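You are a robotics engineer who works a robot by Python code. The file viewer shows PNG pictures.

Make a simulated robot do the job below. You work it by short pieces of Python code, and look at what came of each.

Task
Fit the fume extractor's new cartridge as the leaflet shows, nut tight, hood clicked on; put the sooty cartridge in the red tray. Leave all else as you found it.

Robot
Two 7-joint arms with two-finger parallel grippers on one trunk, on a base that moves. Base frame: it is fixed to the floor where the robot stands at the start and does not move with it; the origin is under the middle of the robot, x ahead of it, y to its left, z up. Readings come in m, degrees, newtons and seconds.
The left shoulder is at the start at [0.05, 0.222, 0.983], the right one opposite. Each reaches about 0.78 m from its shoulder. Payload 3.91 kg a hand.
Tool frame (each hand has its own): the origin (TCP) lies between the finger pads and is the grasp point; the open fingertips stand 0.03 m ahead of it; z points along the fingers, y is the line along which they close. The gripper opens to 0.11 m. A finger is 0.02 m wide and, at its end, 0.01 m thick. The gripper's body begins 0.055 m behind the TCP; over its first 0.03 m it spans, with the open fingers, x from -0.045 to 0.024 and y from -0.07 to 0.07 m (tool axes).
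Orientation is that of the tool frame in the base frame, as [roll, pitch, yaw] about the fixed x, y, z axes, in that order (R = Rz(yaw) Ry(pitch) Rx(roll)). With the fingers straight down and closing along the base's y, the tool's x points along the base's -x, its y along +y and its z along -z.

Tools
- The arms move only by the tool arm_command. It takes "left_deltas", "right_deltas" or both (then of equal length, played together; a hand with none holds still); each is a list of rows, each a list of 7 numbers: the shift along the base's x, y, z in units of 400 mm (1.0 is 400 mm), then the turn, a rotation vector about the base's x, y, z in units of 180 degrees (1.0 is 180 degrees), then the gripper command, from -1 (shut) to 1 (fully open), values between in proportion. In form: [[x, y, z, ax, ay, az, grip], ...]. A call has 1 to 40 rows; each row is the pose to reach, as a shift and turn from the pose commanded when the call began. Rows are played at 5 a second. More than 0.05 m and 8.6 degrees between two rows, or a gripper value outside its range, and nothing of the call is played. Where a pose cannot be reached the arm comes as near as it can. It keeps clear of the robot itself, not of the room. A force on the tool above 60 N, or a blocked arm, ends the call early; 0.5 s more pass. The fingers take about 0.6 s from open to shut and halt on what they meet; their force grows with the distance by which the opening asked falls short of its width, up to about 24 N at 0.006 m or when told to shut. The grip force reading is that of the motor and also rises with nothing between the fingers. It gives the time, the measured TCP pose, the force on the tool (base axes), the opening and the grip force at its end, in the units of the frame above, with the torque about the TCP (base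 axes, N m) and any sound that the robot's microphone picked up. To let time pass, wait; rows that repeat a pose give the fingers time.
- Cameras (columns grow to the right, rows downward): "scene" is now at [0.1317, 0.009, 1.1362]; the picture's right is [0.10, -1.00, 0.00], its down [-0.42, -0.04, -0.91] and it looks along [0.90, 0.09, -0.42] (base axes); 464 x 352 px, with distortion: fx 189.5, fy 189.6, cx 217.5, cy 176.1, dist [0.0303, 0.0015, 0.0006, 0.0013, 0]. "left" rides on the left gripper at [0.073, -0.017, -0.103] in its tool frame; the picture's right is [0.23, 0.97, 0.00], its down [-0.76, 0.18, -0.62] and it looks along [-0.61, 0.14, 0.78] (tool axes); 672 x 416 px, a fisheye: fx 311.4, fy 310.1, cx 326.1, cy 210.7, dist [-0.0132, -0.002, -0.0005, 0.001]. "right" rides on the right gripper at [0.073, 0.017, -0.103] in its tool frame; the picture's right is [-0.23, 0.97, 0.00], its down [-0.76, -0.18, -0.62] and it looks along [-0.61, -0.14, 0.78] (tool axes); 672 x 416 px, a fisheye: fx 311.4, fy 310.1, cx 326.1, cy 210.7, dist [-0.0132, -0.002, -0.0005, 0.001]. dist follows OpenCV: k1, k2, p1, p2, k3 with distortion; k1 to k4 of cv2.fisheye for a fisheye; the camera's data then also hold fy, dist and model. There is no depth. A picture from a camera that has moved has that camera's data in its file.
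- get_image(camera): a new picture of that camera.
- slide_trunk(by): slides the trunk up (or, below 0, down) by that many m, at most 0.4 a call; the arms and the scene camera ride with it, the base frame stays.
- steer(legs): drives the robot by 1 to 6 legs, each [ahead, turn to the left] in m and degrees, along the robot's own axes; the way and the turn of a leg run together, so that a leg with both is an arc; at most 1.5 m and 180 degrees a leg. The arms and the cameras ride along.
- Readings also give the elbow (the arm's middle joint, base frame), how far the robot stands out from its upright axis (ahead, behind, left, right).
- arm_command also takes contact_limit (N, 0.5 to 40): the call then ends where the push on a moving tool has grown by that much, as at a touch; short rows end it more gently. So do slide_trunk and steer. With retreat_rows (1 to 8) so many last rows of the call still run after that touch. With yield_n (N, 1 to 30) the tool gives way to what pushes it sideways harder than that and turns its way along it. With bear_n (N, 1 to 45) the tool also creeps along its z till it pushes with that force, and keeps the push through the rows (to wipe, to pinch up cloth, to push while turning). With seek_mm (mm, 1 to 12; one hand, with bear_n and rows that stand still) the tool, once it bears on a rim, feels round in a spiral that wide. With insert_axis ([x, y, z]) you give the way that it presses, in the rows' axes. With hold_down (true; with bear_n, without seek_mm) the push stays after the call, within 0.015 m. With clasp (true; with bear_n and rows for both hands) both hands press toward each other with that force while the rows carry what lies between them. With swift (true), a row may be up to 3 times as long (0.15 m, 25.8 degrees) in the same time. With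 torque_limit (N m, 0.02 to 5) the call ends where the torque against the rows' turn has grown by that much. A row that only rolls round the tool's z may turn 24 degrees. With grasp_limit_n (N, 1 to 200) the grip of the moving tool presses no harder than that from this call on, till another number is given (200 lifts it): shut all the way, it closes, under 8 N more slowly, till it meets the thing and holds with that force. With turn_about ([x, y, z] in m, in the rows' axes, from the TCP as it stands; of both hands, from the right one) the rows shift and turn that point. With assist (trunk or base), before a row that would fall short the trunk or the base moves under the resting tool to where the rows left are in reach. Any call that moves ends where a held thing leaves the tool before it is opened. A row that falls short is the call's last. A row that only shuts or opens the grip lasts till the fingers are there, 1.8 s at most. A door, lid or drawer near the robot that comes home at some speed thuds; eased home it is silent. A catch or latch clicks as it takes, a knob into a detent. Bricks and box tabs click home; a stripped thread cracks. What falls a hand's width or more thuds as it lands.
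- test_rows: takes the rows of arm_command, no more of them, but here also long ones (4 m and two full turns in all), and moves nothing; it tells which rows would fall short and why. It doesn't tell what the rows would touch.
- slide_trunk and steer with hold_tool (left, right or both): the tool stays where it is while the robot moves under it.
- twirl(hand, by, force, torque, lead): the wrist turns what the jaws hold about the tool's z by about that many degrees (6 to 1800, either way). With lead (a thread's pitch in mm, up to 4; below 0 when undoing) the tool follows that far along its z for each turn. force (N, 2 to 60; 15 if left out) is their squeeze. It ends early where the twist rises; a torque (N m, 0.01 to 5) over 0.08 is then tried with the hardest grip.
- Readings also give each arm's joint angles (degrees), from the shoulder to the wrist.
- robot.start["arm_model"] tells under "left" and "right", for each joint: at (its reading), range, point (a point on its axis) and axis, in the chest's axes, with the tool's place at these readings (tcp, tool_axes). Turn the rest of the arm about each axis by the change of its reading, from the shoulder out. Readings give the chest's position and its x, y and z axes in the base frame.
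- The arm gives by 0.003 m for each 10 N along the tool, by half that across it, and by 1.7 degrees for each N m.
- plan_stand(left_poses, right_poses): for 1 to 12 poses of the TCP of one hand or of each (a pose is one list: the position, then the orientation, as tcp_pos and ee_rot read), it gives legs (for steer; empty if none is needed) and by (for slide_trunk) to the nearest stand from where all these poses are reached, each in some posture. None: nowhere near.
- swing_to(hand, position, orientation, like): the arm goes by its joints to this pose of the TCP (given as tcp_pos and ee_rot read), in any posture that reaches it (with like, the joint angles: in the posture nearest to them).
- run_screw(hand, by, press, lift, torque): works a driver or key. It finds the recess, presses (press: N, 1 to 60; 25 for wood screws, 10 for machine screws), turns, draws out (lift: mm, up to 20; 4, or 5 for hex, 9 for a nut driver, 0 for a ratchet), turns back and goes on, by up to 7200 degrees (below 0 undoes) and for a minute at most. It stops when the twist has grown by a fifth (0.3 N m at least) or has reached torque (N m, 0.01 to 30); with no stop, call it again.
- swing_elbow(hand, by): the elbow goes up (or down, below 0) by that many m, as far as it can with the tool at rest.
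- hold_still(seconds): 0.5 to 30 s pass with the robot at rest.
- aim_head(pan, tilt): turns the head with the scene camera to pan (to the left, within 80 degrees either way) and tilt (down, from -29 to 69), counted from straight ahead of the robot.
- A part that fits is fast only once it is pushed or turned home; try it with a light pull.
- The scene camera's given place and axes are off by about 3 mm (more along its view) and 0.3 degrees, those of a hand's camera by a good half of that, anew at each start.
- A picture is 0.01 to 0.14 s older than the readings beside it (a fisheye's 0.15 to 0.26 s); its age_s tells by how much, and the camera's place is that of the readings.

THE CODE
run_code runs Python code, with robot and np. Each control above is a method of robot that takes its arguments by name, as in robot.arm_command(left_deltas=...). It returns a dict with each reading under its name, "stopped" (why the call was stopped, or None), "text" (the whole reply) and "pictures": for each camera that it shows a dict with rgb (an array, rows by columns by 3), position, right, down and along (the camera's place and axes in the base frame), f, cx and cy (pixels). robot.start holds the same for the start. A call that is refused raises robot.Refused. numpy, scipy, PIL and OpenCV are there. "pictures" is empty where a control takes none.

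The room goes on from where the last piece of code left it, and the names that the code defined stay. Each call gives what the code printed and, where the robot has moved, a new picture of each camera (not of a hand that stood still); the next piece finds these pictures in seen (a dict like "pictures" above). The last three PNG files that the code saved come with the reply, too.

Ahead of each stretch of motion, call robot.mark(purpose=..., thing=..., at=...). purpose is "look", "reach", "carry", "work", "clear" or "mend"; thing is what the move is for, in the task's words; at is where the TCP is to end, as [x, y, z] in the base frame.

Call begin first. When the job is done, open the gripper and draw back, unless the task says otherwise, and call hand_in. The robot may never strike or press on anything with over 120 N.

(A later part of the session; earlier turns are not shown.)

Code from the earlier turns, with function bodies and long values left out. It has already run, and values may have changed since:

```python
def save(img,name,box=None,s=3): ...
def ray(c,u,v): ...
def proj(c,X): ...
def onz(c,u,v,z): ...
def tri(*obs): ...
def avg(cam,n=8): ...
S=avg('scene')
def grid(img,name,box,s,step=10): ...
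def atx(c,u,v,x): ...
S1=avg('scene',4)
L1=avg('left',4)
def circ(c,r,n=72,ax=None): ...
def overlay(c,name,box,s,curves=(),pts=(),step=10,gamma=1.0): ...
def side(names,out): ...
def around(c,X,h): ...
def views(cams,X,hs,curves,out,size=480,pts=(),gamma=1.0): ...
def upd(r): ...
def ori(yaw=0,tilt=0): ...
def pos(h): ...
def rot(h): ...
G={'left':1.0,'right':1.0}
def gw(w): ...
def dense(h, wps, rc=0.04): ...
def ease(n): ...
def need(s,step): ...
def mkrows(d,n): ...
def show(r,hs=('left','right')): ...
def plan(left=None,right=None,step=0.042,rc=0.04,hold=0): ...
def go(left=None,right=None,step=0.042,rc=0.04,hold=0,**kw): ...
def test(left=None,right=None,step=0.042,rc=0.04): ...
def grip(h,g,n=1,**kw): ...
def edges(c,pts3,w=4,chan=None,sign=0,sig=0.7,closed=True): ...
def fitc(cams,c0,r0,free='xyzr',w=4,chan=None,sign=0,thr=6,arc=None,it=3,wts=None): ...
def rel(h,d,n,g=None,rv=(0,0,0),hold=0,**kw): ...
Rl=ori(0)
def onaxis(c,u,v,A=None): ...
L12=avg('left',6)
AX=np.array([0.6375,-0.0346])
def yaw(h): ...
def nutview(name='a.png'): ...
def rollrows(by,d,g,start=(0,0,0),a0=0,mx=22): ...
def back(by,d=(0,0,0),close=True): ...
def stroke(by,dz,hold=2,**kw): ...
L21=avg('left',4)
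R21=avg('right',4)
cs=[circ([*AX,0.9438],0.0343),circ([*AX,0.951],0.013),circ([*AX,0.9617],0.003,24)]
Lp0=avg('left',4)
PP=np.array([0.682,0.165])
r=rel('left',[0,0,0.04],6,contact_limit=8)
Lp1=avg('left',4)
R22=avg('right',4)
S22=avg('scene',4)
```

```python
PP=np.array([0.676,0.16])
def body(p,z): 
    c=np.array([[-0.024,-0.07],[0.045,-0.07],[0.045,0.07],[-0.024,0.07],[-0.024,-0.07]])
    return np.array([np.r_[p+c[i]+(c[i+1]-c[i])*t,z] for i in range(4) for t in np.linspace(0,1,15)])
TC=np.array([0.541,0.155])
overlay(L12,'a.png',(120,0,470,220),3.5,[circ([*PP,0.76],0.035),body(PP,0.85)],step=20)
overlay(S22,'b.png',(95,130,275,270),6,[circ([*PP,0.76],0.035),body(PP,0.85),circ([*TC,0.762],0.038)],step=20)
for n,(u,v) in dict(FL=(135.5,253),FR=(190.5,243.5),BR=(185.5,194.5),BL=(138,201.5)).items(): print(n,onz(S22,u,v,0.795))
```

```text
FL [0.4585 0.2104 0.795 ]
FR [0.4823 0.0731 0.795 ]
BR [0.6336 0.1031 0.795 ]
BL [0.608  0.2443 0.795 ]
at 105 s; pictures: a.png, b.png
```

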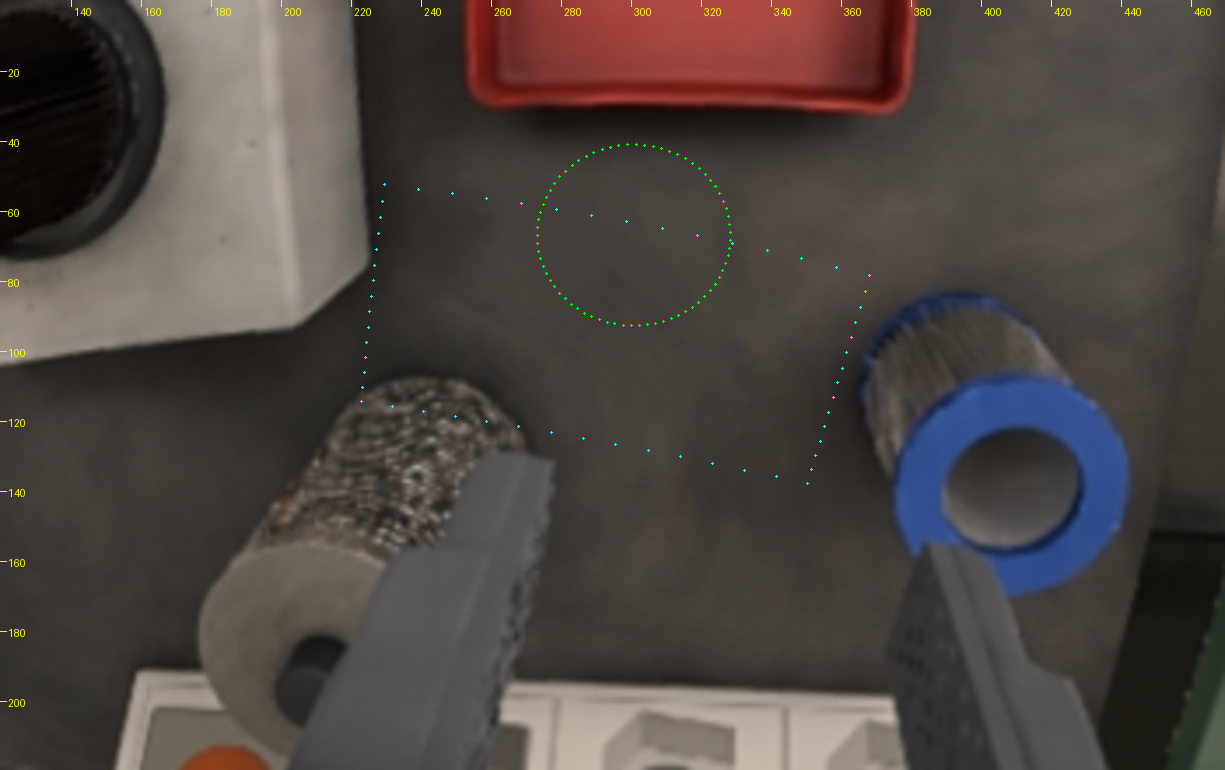

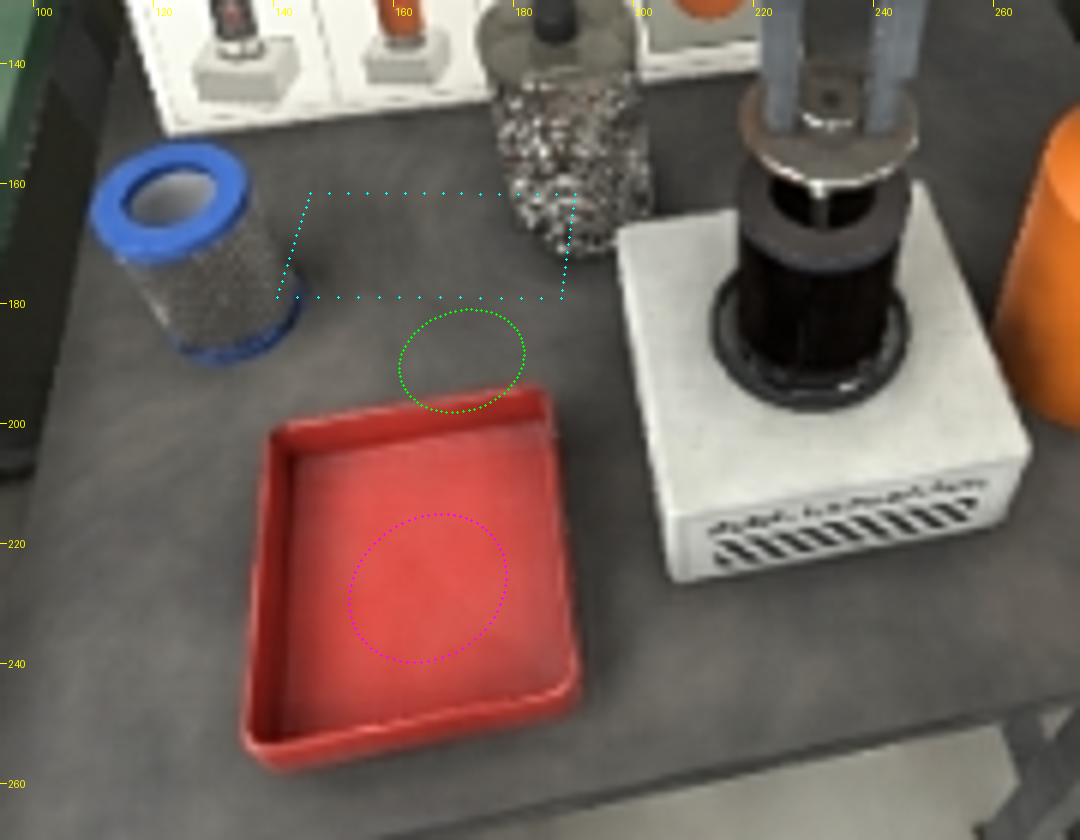

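```python
a=dict(left=[([0.637,-0.034,1.025],None,None),([*PP,1.01],None,None),([*PP,0.812],None,None)])
test(**a)
r=go(**a,rc=0.06)
r=rel('left',[0,0,-0.028],7,contact_limit=3)
PPz=pos('left');Lp2=avg('left',4);R23=avg('right',6);S23=avg('scene',4)
xo=fitc([R23,S23],[*AX,0.94],0.022,'xyzr',w=3,chan=[1,1,1],sign=1,thr=20)
views([R23,S23],[*AX,0.91],[60,35],[circ(xo[:3],xo[3]),circ(xo[:3],0.038)],'a.png',size=700,gamma=0.7)
```

```text
every row is in reach
t 107.7 stopped None
  left [0.6777, 0.1591, 0.811] [179.9, 0.2, 179.9] F [-0.7, -0.3, -0.3] T [0.01, -0.01, 0.02] w 0.0267 gf 23.5 q [81.5, 29.0, -113.4, 81.0, -94.0, 61.7, -125.8]
  > left joints allow a turn about the tool's z of: [40.0, -300.0]
t 109.2 stopped stopped in row 5 (left hand): the force on the tool changed by as much as was asked; the commanded pose now lies on the row's line, as far along as the tool got
  left [0.6774, 0.1583, 0.7975] [179.9, 0.2, 179.9] F [0.4, -0.1, 0.2] T [0.03, -0.02, -0.04] w 0.0267 gf 23.8 q [79.8, 28.1, -113.6, 79.3, -94.6, 60.6, -126.1]
  > left joints allow a turn about the tool's z of: [40.0, -300.0]
  > stopped in row 5 (left hand): the force on the tool changed by as much as was asked; the commanded pose now lies on the row's line, as far along as the tool got
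fit [ 0.6377 -0.0339  0.9415  0.0221] rms 0.57 med 0.35 n 133
at 109 s; pictures: scene, left, t.png, a.png
```

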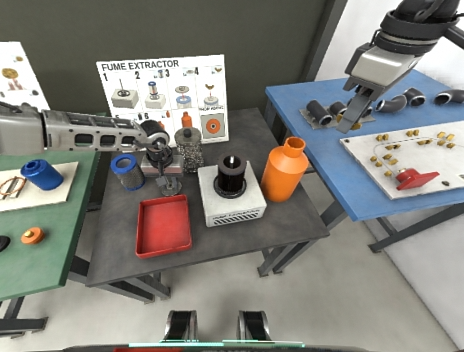

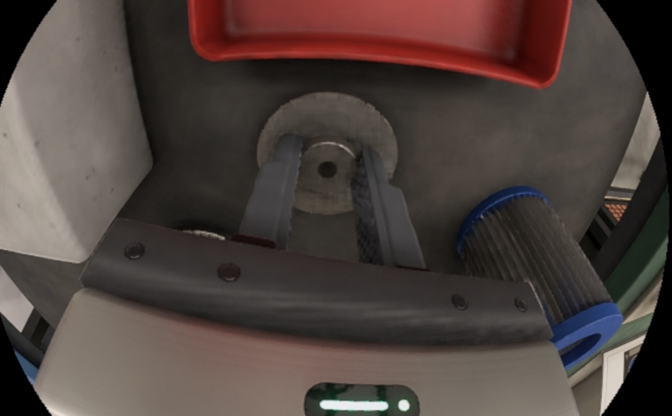

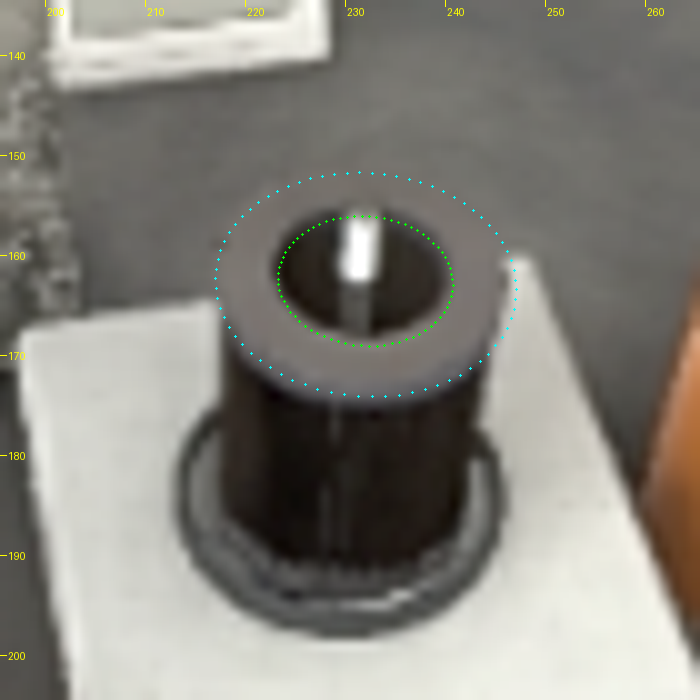

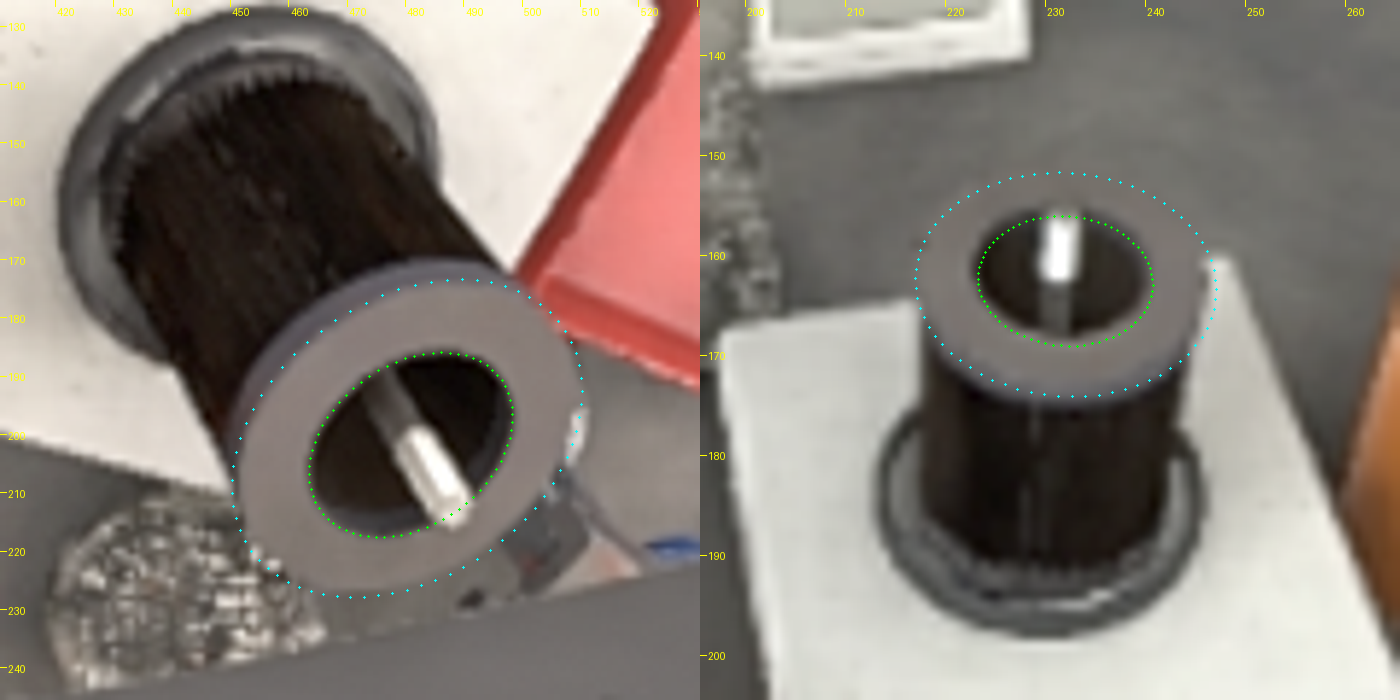

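```python
robot.mark(purpose="clear",thing="cover plate",at=[0.677,0.158,0.9])
r=grip('left',gw(0.042))
robot.mark(purpose="reach",thing="sooty cartridge",at=[*AX,0.928])
r=go(left=[([0.675,0.158,1.02],None,gw(0.06)),([*AX,1.02],Rl,gw(0.1)),([*AX,0.985],None,None)],rc=0.06,hold=1)
L24=avg('left',4)
xo=fitc([L24],[*AX,0.94],0.022,'xy',w=5,chan=[1,1,1],sign=1,thr=20)
views([L24],[*AX,0.93],[130],[circ(xo[:3],xo[3]),circ(xo[:3],0.038)],'a.png',size=700,gamma=0.7)
```

```text
t 109.8 stopped None
  left [0.6761, 0.1589, 0.7985] [179.9, 0.3, 179.9] F [0.2, 0.5, -0.7] T [0.0, 0.0, -0.01] w 0.0415 gf 0.1 q [79.9, 28.3, -113.7, 79.6, -94.8, 60.5, -125.8]
  > left joints allow a turn about the tool's z of: [40.0, -300.0]
t 113.5 stopped None
  left [0.6405, -0.0344, 0.9845] [180.0, 0.2, 180.0] F [0.3, -0.6, -0.4] T [-0.01, -0.02, 0.01] w 0.0998 gf 0.0 q [98.2, 5.5, -102.7, 82.1, -80.2, 79.4, -105.5]
  > left joints allow a turn about the tool's z of: [60.0, -300.0]
fit [ 0.638  -0.0358  0.94    0.022 ] rms 1.14 med 1.04 n 72
at 113 s; pictures: scene, left, t.png, a.png
```

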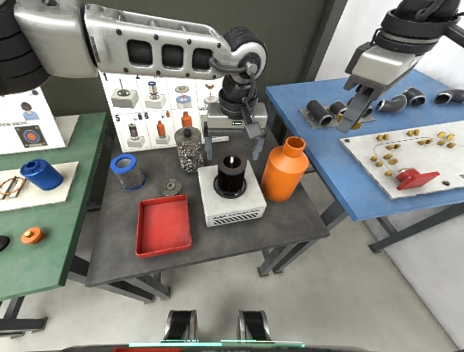

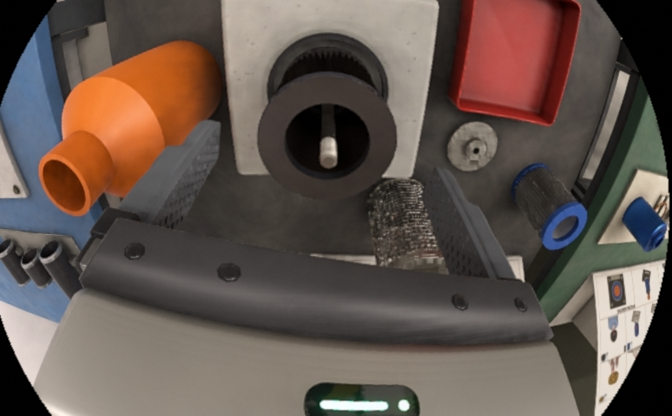

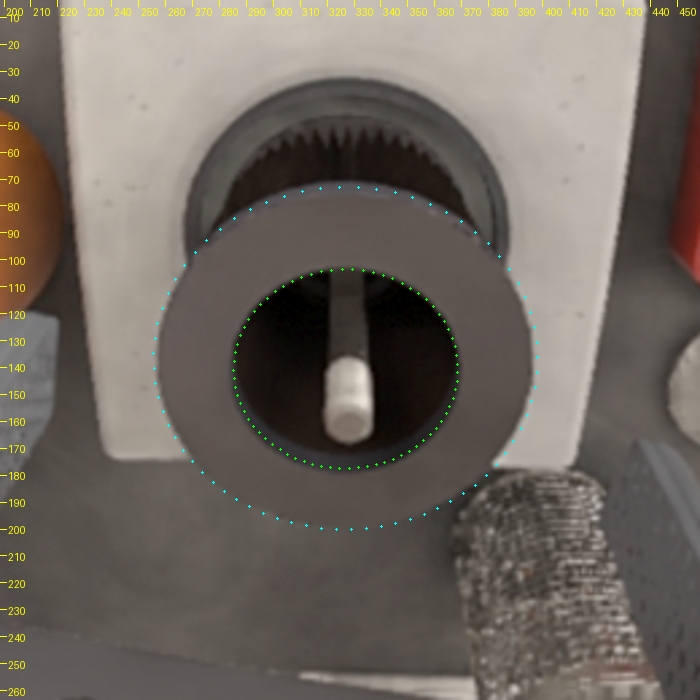

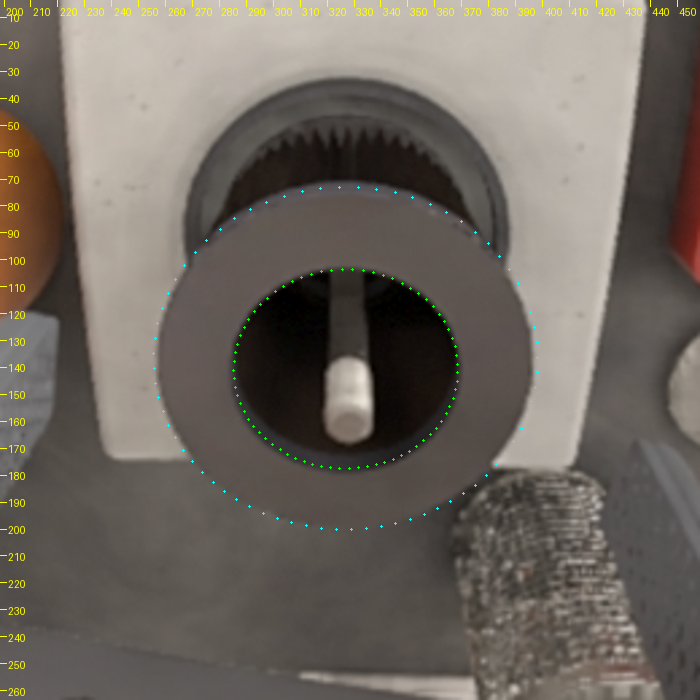

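```python
r=go(left=[([0.6385,-0.0348,0.925],Rl,None)],step=0.025)
r=grip('left',-1,2)
OG=pos('left');Lo0=avg('left',4)
robot.mark(purpose="carry",thing="sooty cartridge",at=[0.533,0.155,0.848])
r=rel('left',[0,0,0.025],5,contact_limit=15)
```

```text
t 114.8 stopped None
  left [0.638, -0.0332, 0.9262] [179.9, -0.4, 180.0] F [0.0, 0.1, 0.0] T [-0.01, 0.05, 0.0] w 0.0998 gf 0.0 q [92.3, 4.4, -106.4, 80.5, -84.5, 74.6, -105.4]
  > left joints allow a turn about the tool's z of: [60.0, -280.0]
t 115.5 stopped None
  left [0.637, -0.0351, 0.9265] [179.9, -0.5, 180.0] F [0.5, 0.2, -0.1] T [0.06, -0.03, 0.02] w 0.0723 gf 23.5 q [92.2, 4.4, -106.3, 80.5, -84.5, 74.6, -105.3]
  > left joints allow a turn about the tool's z of: [60.0, -280.0]
t 116.9 stopped None
  left [0.6363, -0.036, 0.9518] [-180.0, -0.5, 180.0] F [-1.0, 0.4, -2.2] T [-0.05, -0.01, 0.0] w 0.0723 gf 23.6 q [94.7, 5.0, -104.5, 81.7, -82.7, 77.0, -105.1]
  > left joints allow a turn about the tool's z of: [60.0, -300.0]
at 117 s; pictures: scene, left
```

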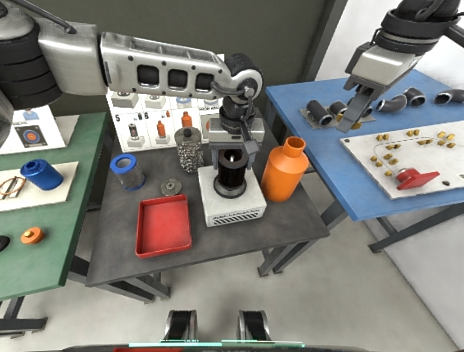

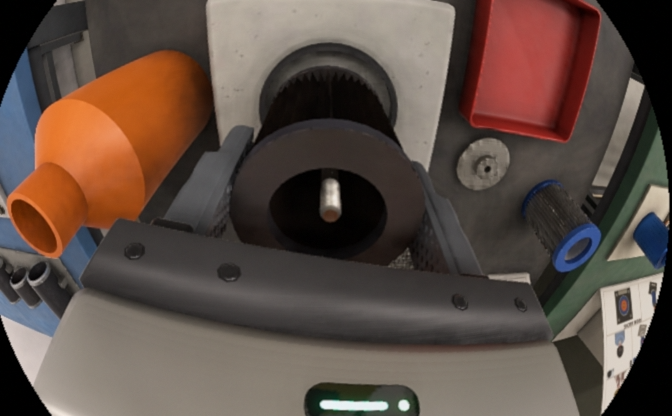

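```python
a=dict(left=[([0.6375,-0.0348,1.09],None,None),([0.533,0.155,1.07],None,None),([0.533,0.155,0.864],None,None)])
test(**a)
r=go(**a,rc=0.03)
r=rel('left',[0,0,-0.026],6,contact_limit=3)
R25=avg('right',6);S25=avg('scene',4)
views([R25,S25],[*AX,0.89],[60,35],[],'a.png',size=700,gamma=0.7)
```

```text
every row is in reach
t 120.6 stopped None
  left [0.5331, 0.1576, 0.8638] [179.9, -0.5, 180.0] F [-0.2, -0.4, -1.8] T [-0.02, 0.01, 0.01] w 0.0723 gf 24.1 q [85.8, 43.7, -114.2, 121.1, -107.0, 68.9, -99.1]
  > left joints allow a turn about the tool's z of: [70.0, -280.0]
t 122.1 stopped stopped in row 5 (left hand): the force on the tool changed by as much as was asked; the commanded pose now lies on the row's line, as far along as the tool got
  left [0.533, 0.1563, 0.8498] [-180.0, -0.5, 180.0] F [-0.8, 0.0, 0.9] T [0.01, -0.04, -0.03] w 0.0723 gf 24.0 q [84.1, 42.8, -115.0, 119.7, -108.7, 67.6, -98.8]
  > left joints allow a turn about the tool's z of: [80.0, -280.0]
  > stopped in row 5 (left hand): the force on the tool changed by as much as was asked; the commanded pose now lies on the row's line, as far along as the tool got
at 122 s; pictures: scene, left, t.png, a.png
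```

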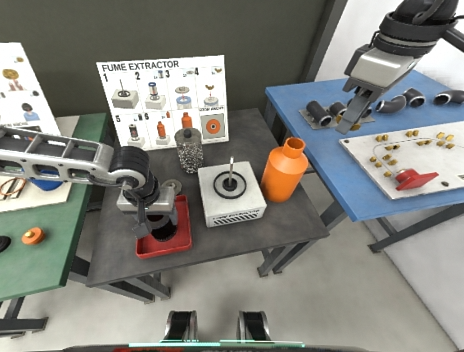

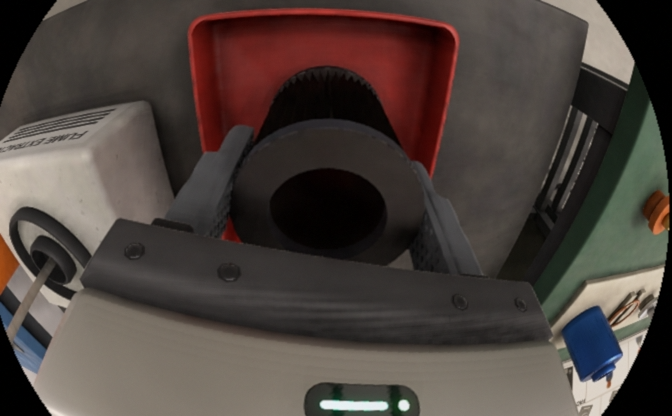

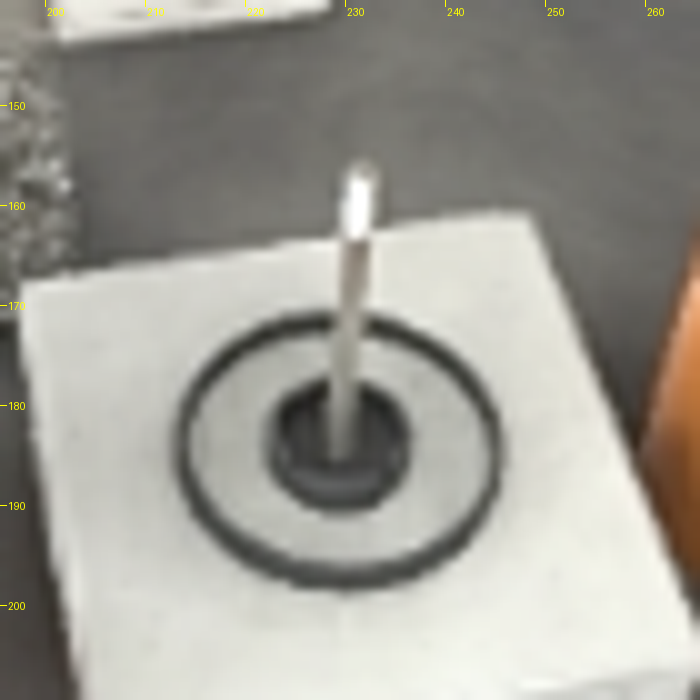

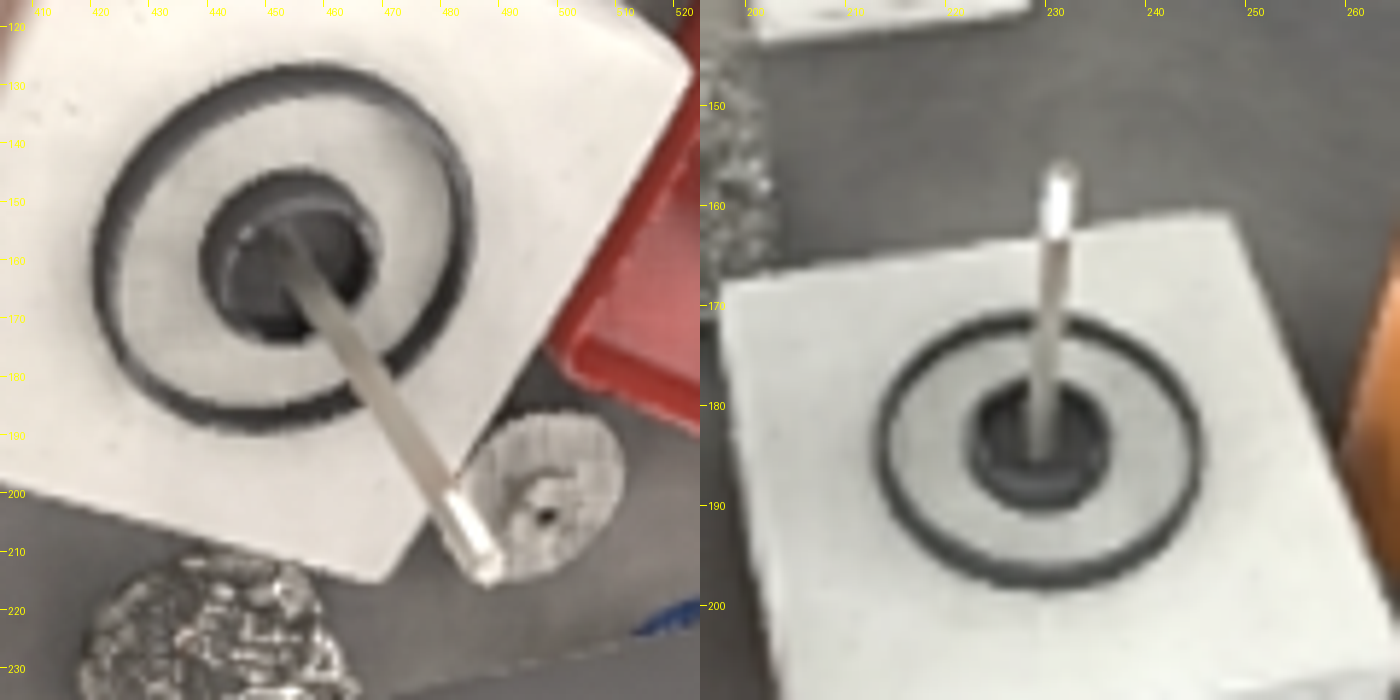

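```python
g1=tri((S1,98.5,205),(L1,440,76),(S,63,263));print('green corner',g1)
print('green back',onz(S1,119,88,g1[0][2]))
NC=np.array([0.7035,0.292])
robot.mark(purpose="clear",thing="sooty cartridge",at=[0.533,0.156,0.93])
r=grip('left',gw(0.098))
robot.mark(purpose="reach",thing="new cartridge",at=[*NC,0.846])
r=go(left=[([0.533,0.156,0.95],None,None),([*NC,0.95],Rl,None),([*NC,0.905],None,None)],rc=0.04,hold=1)
L26=avg('left',4)
xc=fitc([L26],[*NC,0.8594],0.038,'xyr',w=6,chan=[-1,0,1],sign=-1,thr=15)
xi=fitc([L26],[*NC,0.8594],0.022,'xyr',w=6,chan=[-1,0,1],sign=1,thr=15)
views([L26],[*NC,0.85],[130],[circ(xc[:3],xc[3]),circ(xi[:3],xi[3])],'a.png',size=700,gamma=0.7)
```

```text
green corner (array([0.388 , 0.3463, 0.8081]), [0.0025822285966544596, 0.0033410371941412884, 0.005907819471097366])
green back [1.0555 0.4951 0.8081]
t 122.6 stopped None
  left [0.5329, 0.1564, 0.8497] [179.9, -0.5, 180.0] F [0.9, -0.5, 0.3] T [0.01, -0.01, 0.03] w 0.0982 gf 0.1 q [84.2, 42.8, -115.1, 119.7, -108.7, 67.6, -98.7]
  > left joints allow a turn about the tool's z of: [80.0, -280.0]
t 125.3 stopped None
  left [0.7022, 0.2909, 0.9062] [-179.8, 0.0, -180.0] F [-1.2, -0.1, 0.1] T [0.04, 0.01, 0.0] w 0.0982 gf 0.0 q [88.1, 47.5, -105.6, 81.9, -88.7, 72.8, -146.0]
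  > left joints allow a turn about the tool's z of: [20.0, -320.0]
fit [0.7036 0.2893 0.8594 0.0378] rms 0.77 med 0.38 n 72
fit [0.7024 0.2893 0.8594 0.0212] rms 1.08 med 0.92 n 56
at 125 s; pictures: scene, left, t.png, a.png
```

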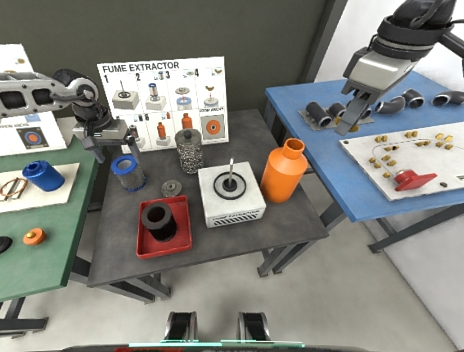

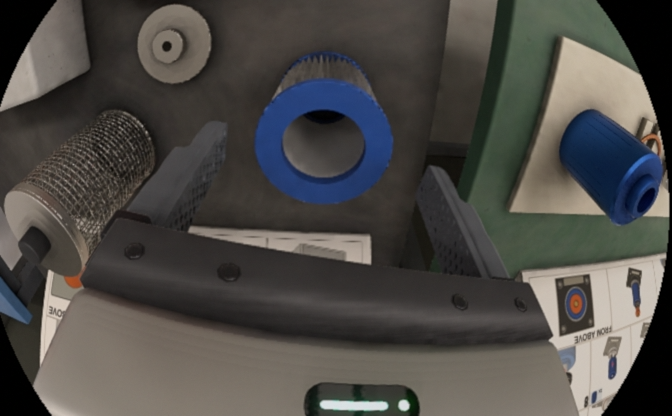

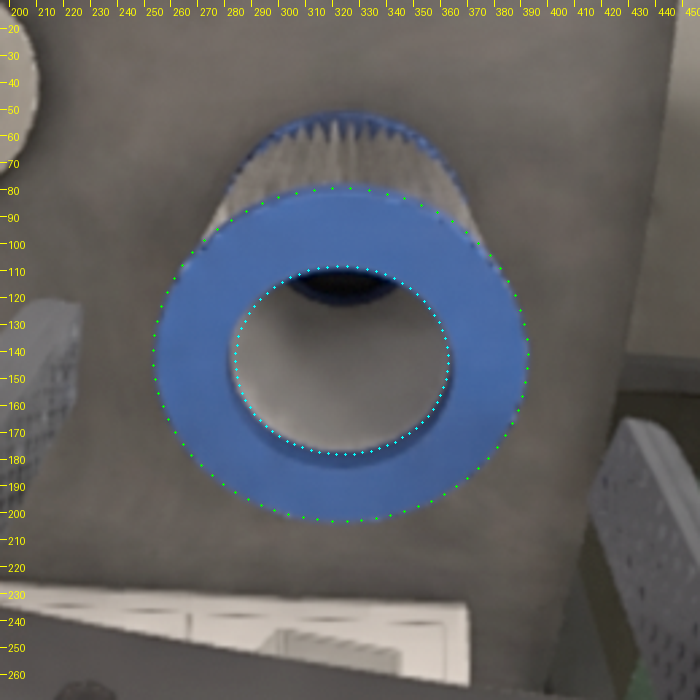

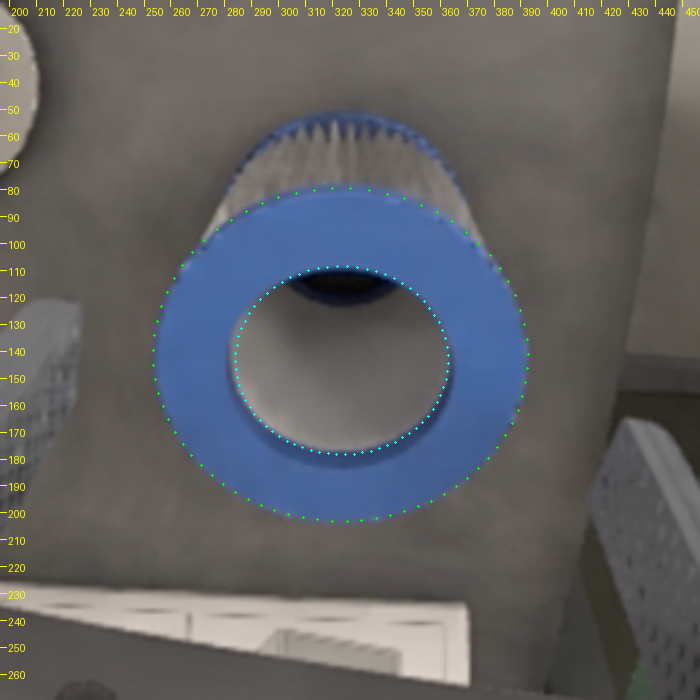

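```python
r=go(left=[(pos('left')+[0.0018,-0.0007,-0.0605],None,None)],step=0.025)
r=grip('left',-1,2)
Ln0=avg('left',4);NGp=pos('left')
def intool(c,h,X):
    return rot(h).inv().apply(np.array(X)-pos(h))
xi=fitc([Ln0],[*pos('left')[:2],0.8594],0.022,'xyz',w=8,chan=[-1,0,1],sign=1,thr=15,arc=(90,270))
side([overlay(Lo0,'/tmp/t.png',(200,40,460,280),2.7,gamma=0.6,step=20).copy(),overlay(Ln0,'/tmp/t.png',(200,40,460,280),2.7,gamma=0.6,step=20).copy()],'a.png')
```

```text
t 126.5 stopped None
  left [0.7053, 0.291, 0.844] [-179.8, 0.0, -180.0] F [-0.6, 0.0, 0.0] T [0.01, 0.02, 0.01] w 0.0982 gf 0.0 q [82.3, 43.5, -108.6, 75.3, -89.3, 65.3, -147.8]
  > left joints allow a turn about the tool's z of: [20.0, -320.0]
t 127.3 stopped None
  left [0.7059, 0.291, 0.845] [-179.9, 0.0, -180.0] F [0.7, 0.0, -0.5] T [-0.01, 0.03, 0.01] w 0.0734 gf 23.6 q [82.4, 43.5, -108.6, 75.4, -89.4, 65.4, -147.6]
  > left joints allow a turn about the tool's z of: [20.0, -320.0]
fit [0.7018 0.2899 0.8637 0.022 ] rms 0.18 med 0.08 n 30
at 127 s; pictures: scene, left, t.png, a.png
```

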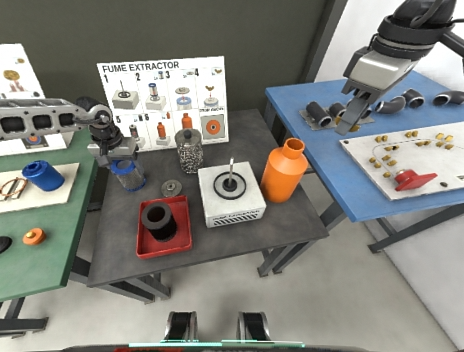

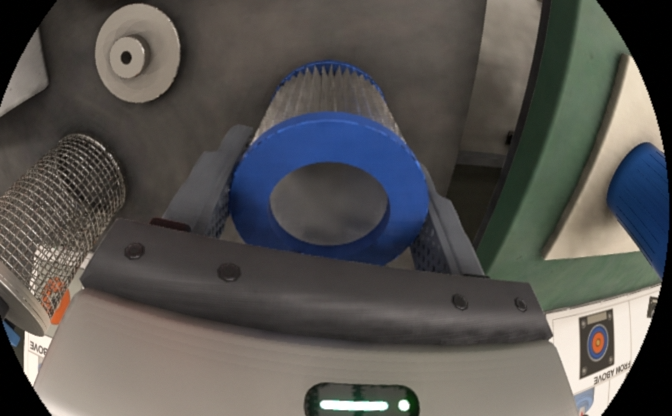

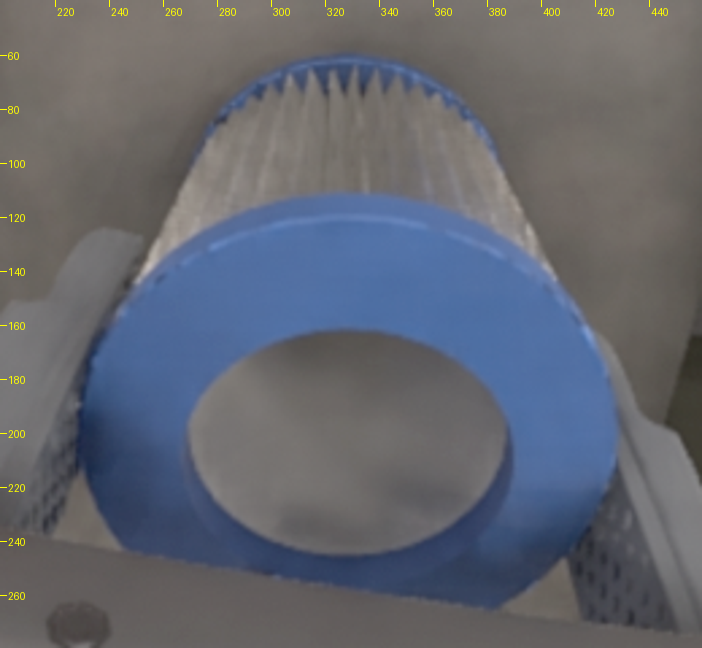

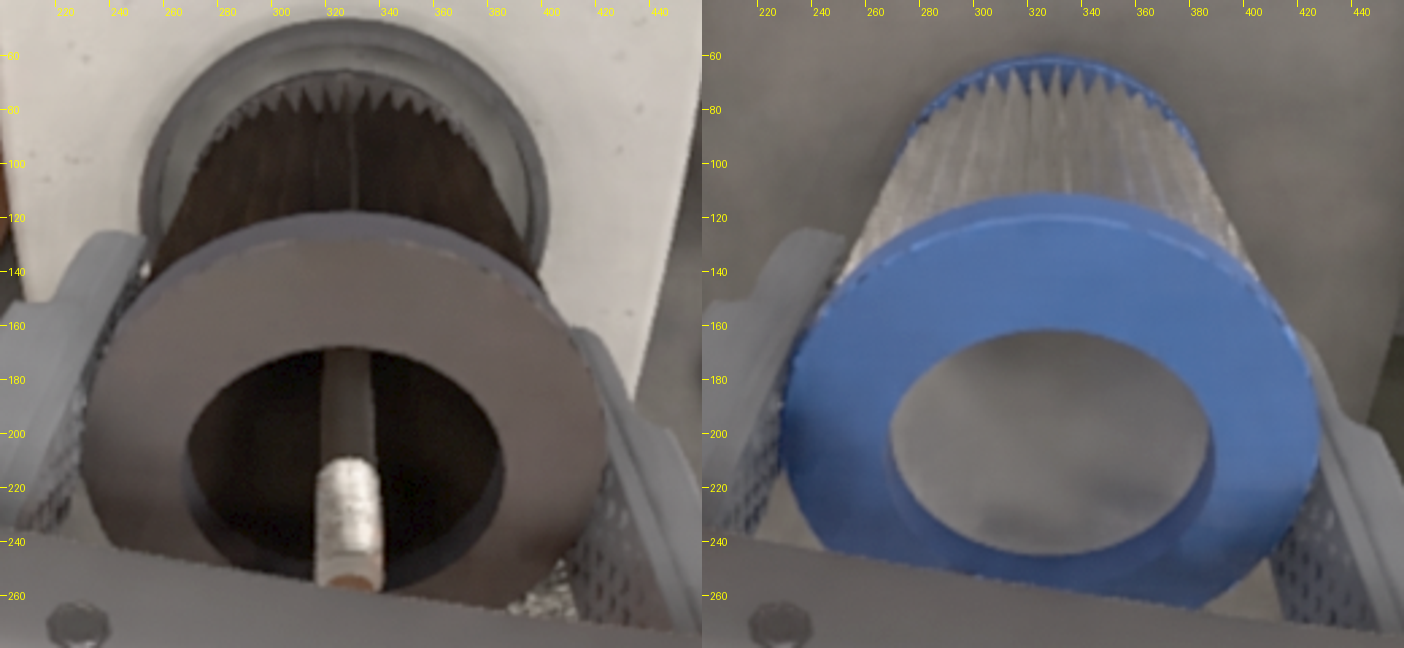

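```python
robot.mark(purpose="carry",thing="new cartridge",at=[0.6405,-0.035,0.9265])
a=dict(left=[([0.705,0.291,0.93],None,None),([0.665,0.09,1.085],None,None),([0.6405,-0.035,1.085],Rl,None),([0.6405,-0.035,0.952],None,None)])
test(**a)
r=go(**a,rc=0.025,hold=1)
L27=avg('left',4);R27=avg('right',4);S27=avg('scene',4)
p=pos('left')
views([L27,R27,S27],[*AX,0.87],[90,50,30],[],'a.png',size=520,gamma=0.7)
```

```text
every row is in reach
t 131.2 stopped None
  left [0.639, -0.0349, 0.9525] [-179.9, 0.2, 179.9] F [0.4, -0.3, -0.9] T [0.01, 0.01, 0.01] w 0.0735 gf 23.9 q [93.9, 4.9, -104.4, 81.1, -84.0, 76.6, -105.3]
  > left joints allow a turn about the tool's z of: [60.0, -280.0]
at 131 s; pictures: scene, left, t.png, a.png
```

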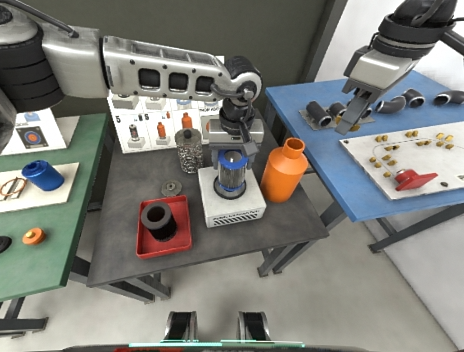

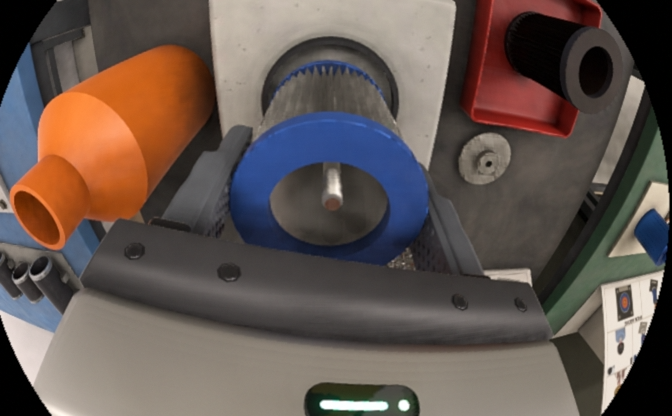

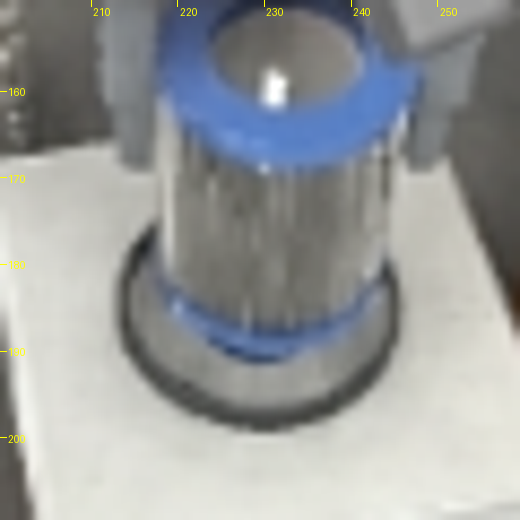

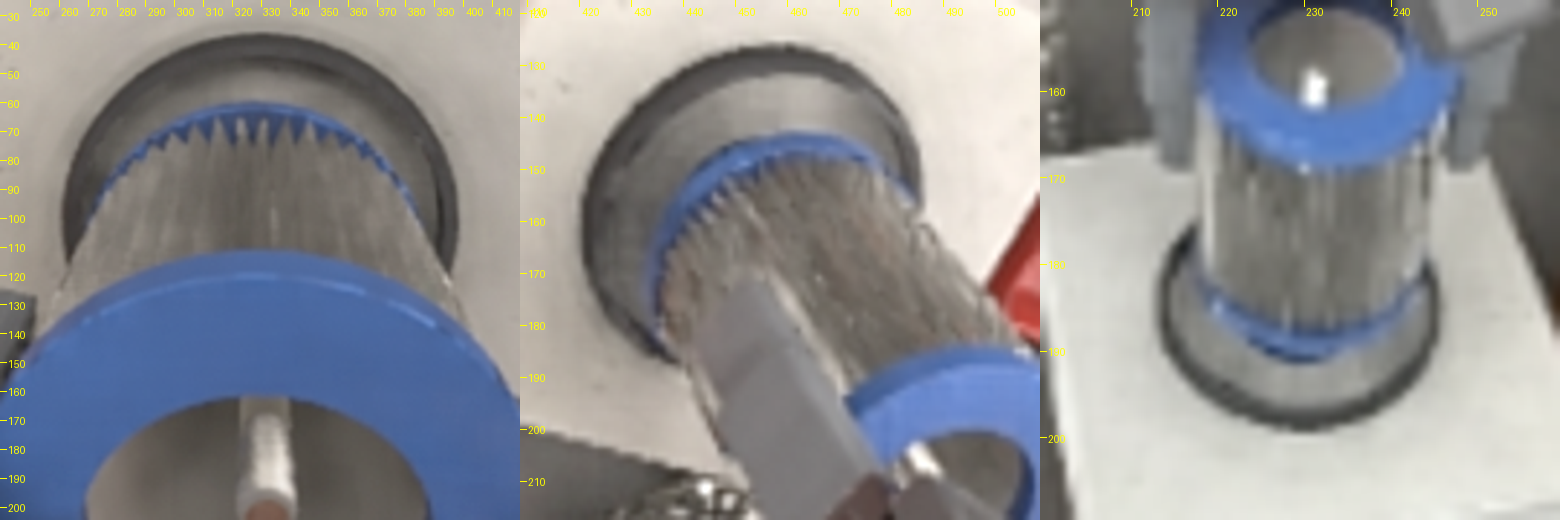

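```python
r0=fitc([Lo0],[*AX,0.845],0.049,'xy',w=7,chan=[1,1,1],sign=1,thr=40,arc=(100,280))
b0=fitc([Lo0],[*AX,0.845],0.0378,'xy',w=4,chan=[1,1,1],sign=1,thr=12,arc=(140,240))
r1=fitc([L27],[*AX,0.845],0.049,'xy',w=7,chan=[1,1,1],sign=1,thr=40,arc=(100,280))
b1=fitc([L27],[*AX,0.871],0.0378,'xy',w=6,chan=[-1,0,1],sign=-1,thr=8,arc=(140,240))
print('old',b0[:2]-r0[:2],'new',b1[:2]-r1[:2])
r2=fitc([R27],[*AX,0.845],0.049,'xy',w=4,chan=[1,1,1],sign=1,thr=40,arc=(130,330))
b2=fitc([R27],[*AX,0.871],0.0378,'xy',w=4,chan=[-1,0,1],sign=-1,thr=8,arc=(190,300))
print('R',b2[:2]-r2[:2])
side([overlay(Lo0,'/tmp/t.png',(240,30,420,150),4,[circ(r0[:3],r0[3]),circ(b0[:3],b0[3])],gamma=0.6).copy(),overlay(L27,'/tmp/t.png',(240,30,420,150),4,[circ(r1[:3],r1[3]),circ(b1[:3],b1[3])],gamma=0.6).copy()],'a.png')
```

```text
fit [ 0.6379 -0.0342  0.845   0.049 ] rms 0.31 med 0.29 n 37
fit [ 0.6387 -0.0348  0.845   0.0378] rms 0.3 med 0.22 n 20
fit [ 0.6384 -0.0345  0.845   0.049 ] rms 0.29 med 0.27 n 37
fit [ 0.6391 -0.036   0.871   0.0378] rms 0.21 med 0.1 n 21
old [ 0.0008 -0.0005] new [ 0.0007 -0.0015]
fit [ 0.6372 -0.0347  0.845   0.049 ] rms 0.33 med 0.24 n 41
fit [ 0.6383 -0.0361  0.871   0.0378] rms 0.24 med 0.17 n 23
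R [ 0.0011 -0.0014]
at 131 s; pictures: t.png, a.png
```

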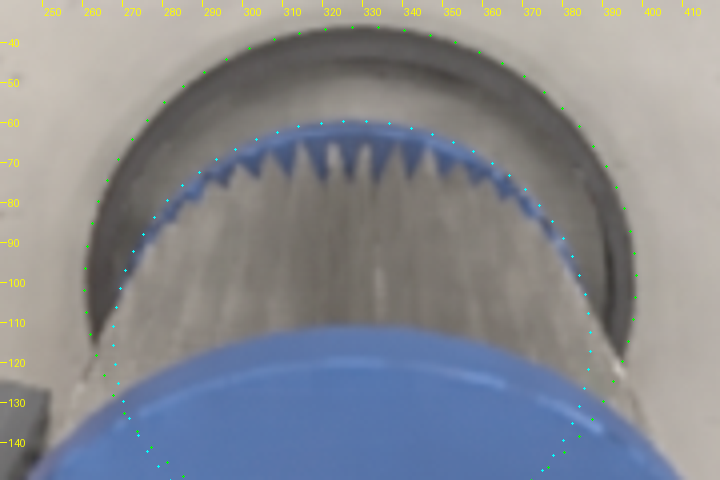

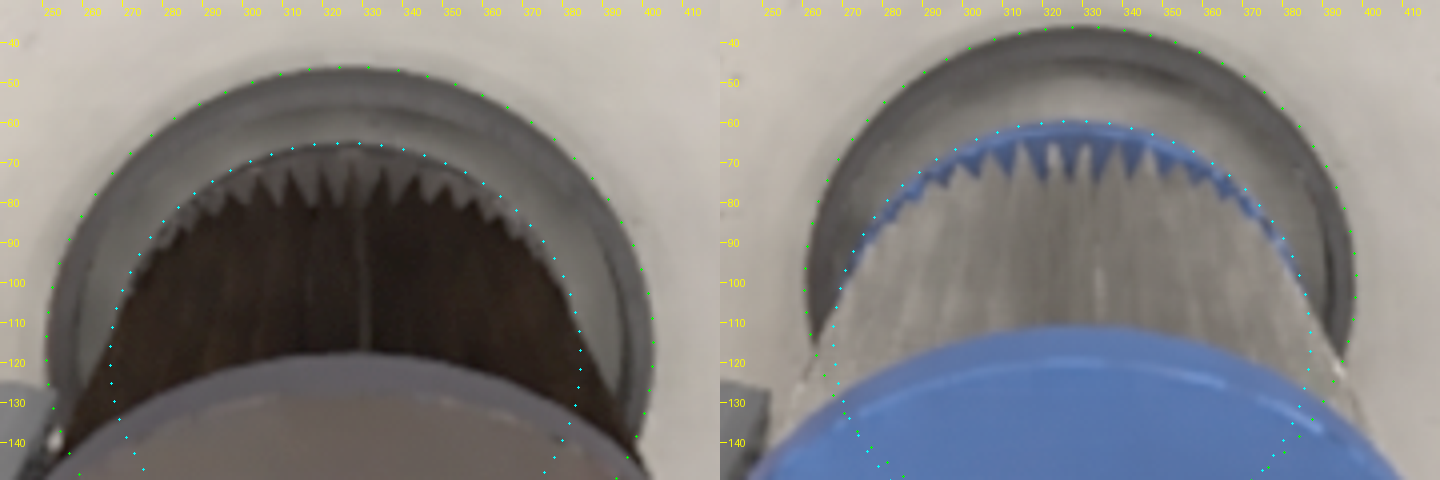

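```python
def path(h,pts,g=None,**kw):
    g=G[h] if g is None else g
    rows=[list(map(float,np.r_[np.array(p)/0.4,0,0,0,g])) for p in pts]
    r=upd(robot.arm_command(**{h+'_deltas':rows},**kw));G[h]=g;show(r,[h]);return r
r=path('left',[[-0.0003,0.0012,-z] for z in (0.005,0.01,0.014,0.018,0.021,0.024,0.027,0.03,0.033)],contact_limit=6)
L28=avg('left',4);R28=avg('right',4);S28=avg('scene',4)
views([L28,R28,S28],[*AX,0.87],[90,50,30],[],'a.png',size=520,gamma=0.7)
```

```text
t 133.6 stopped stopped in row 9 (left hand): the force on the tool changed by as much as was asked; the commanded pose now lies on the row's line, as far along as the tool got
  left [0.6396, -0.0327, 0.9254] [-179.9, 0.1, -180.0] F [0.1, -0.2, -0.5] T [-0.02, 0.06, 0.02] w 0.0735 gf 23.8 q [91.3, 4.7, -106.1, 80.5, -86.1, 74.4, -105.3]
  > left joints allow a turn about the tool's z of: [60.0, -280.0]
  > stopped in row 9 (left hand): the force on the tool changed by as much as was asked; the commanded pose now lies on the row's line, as far along as the tool got
at 134 s; pictures: scene, left, t.png, a.png
```

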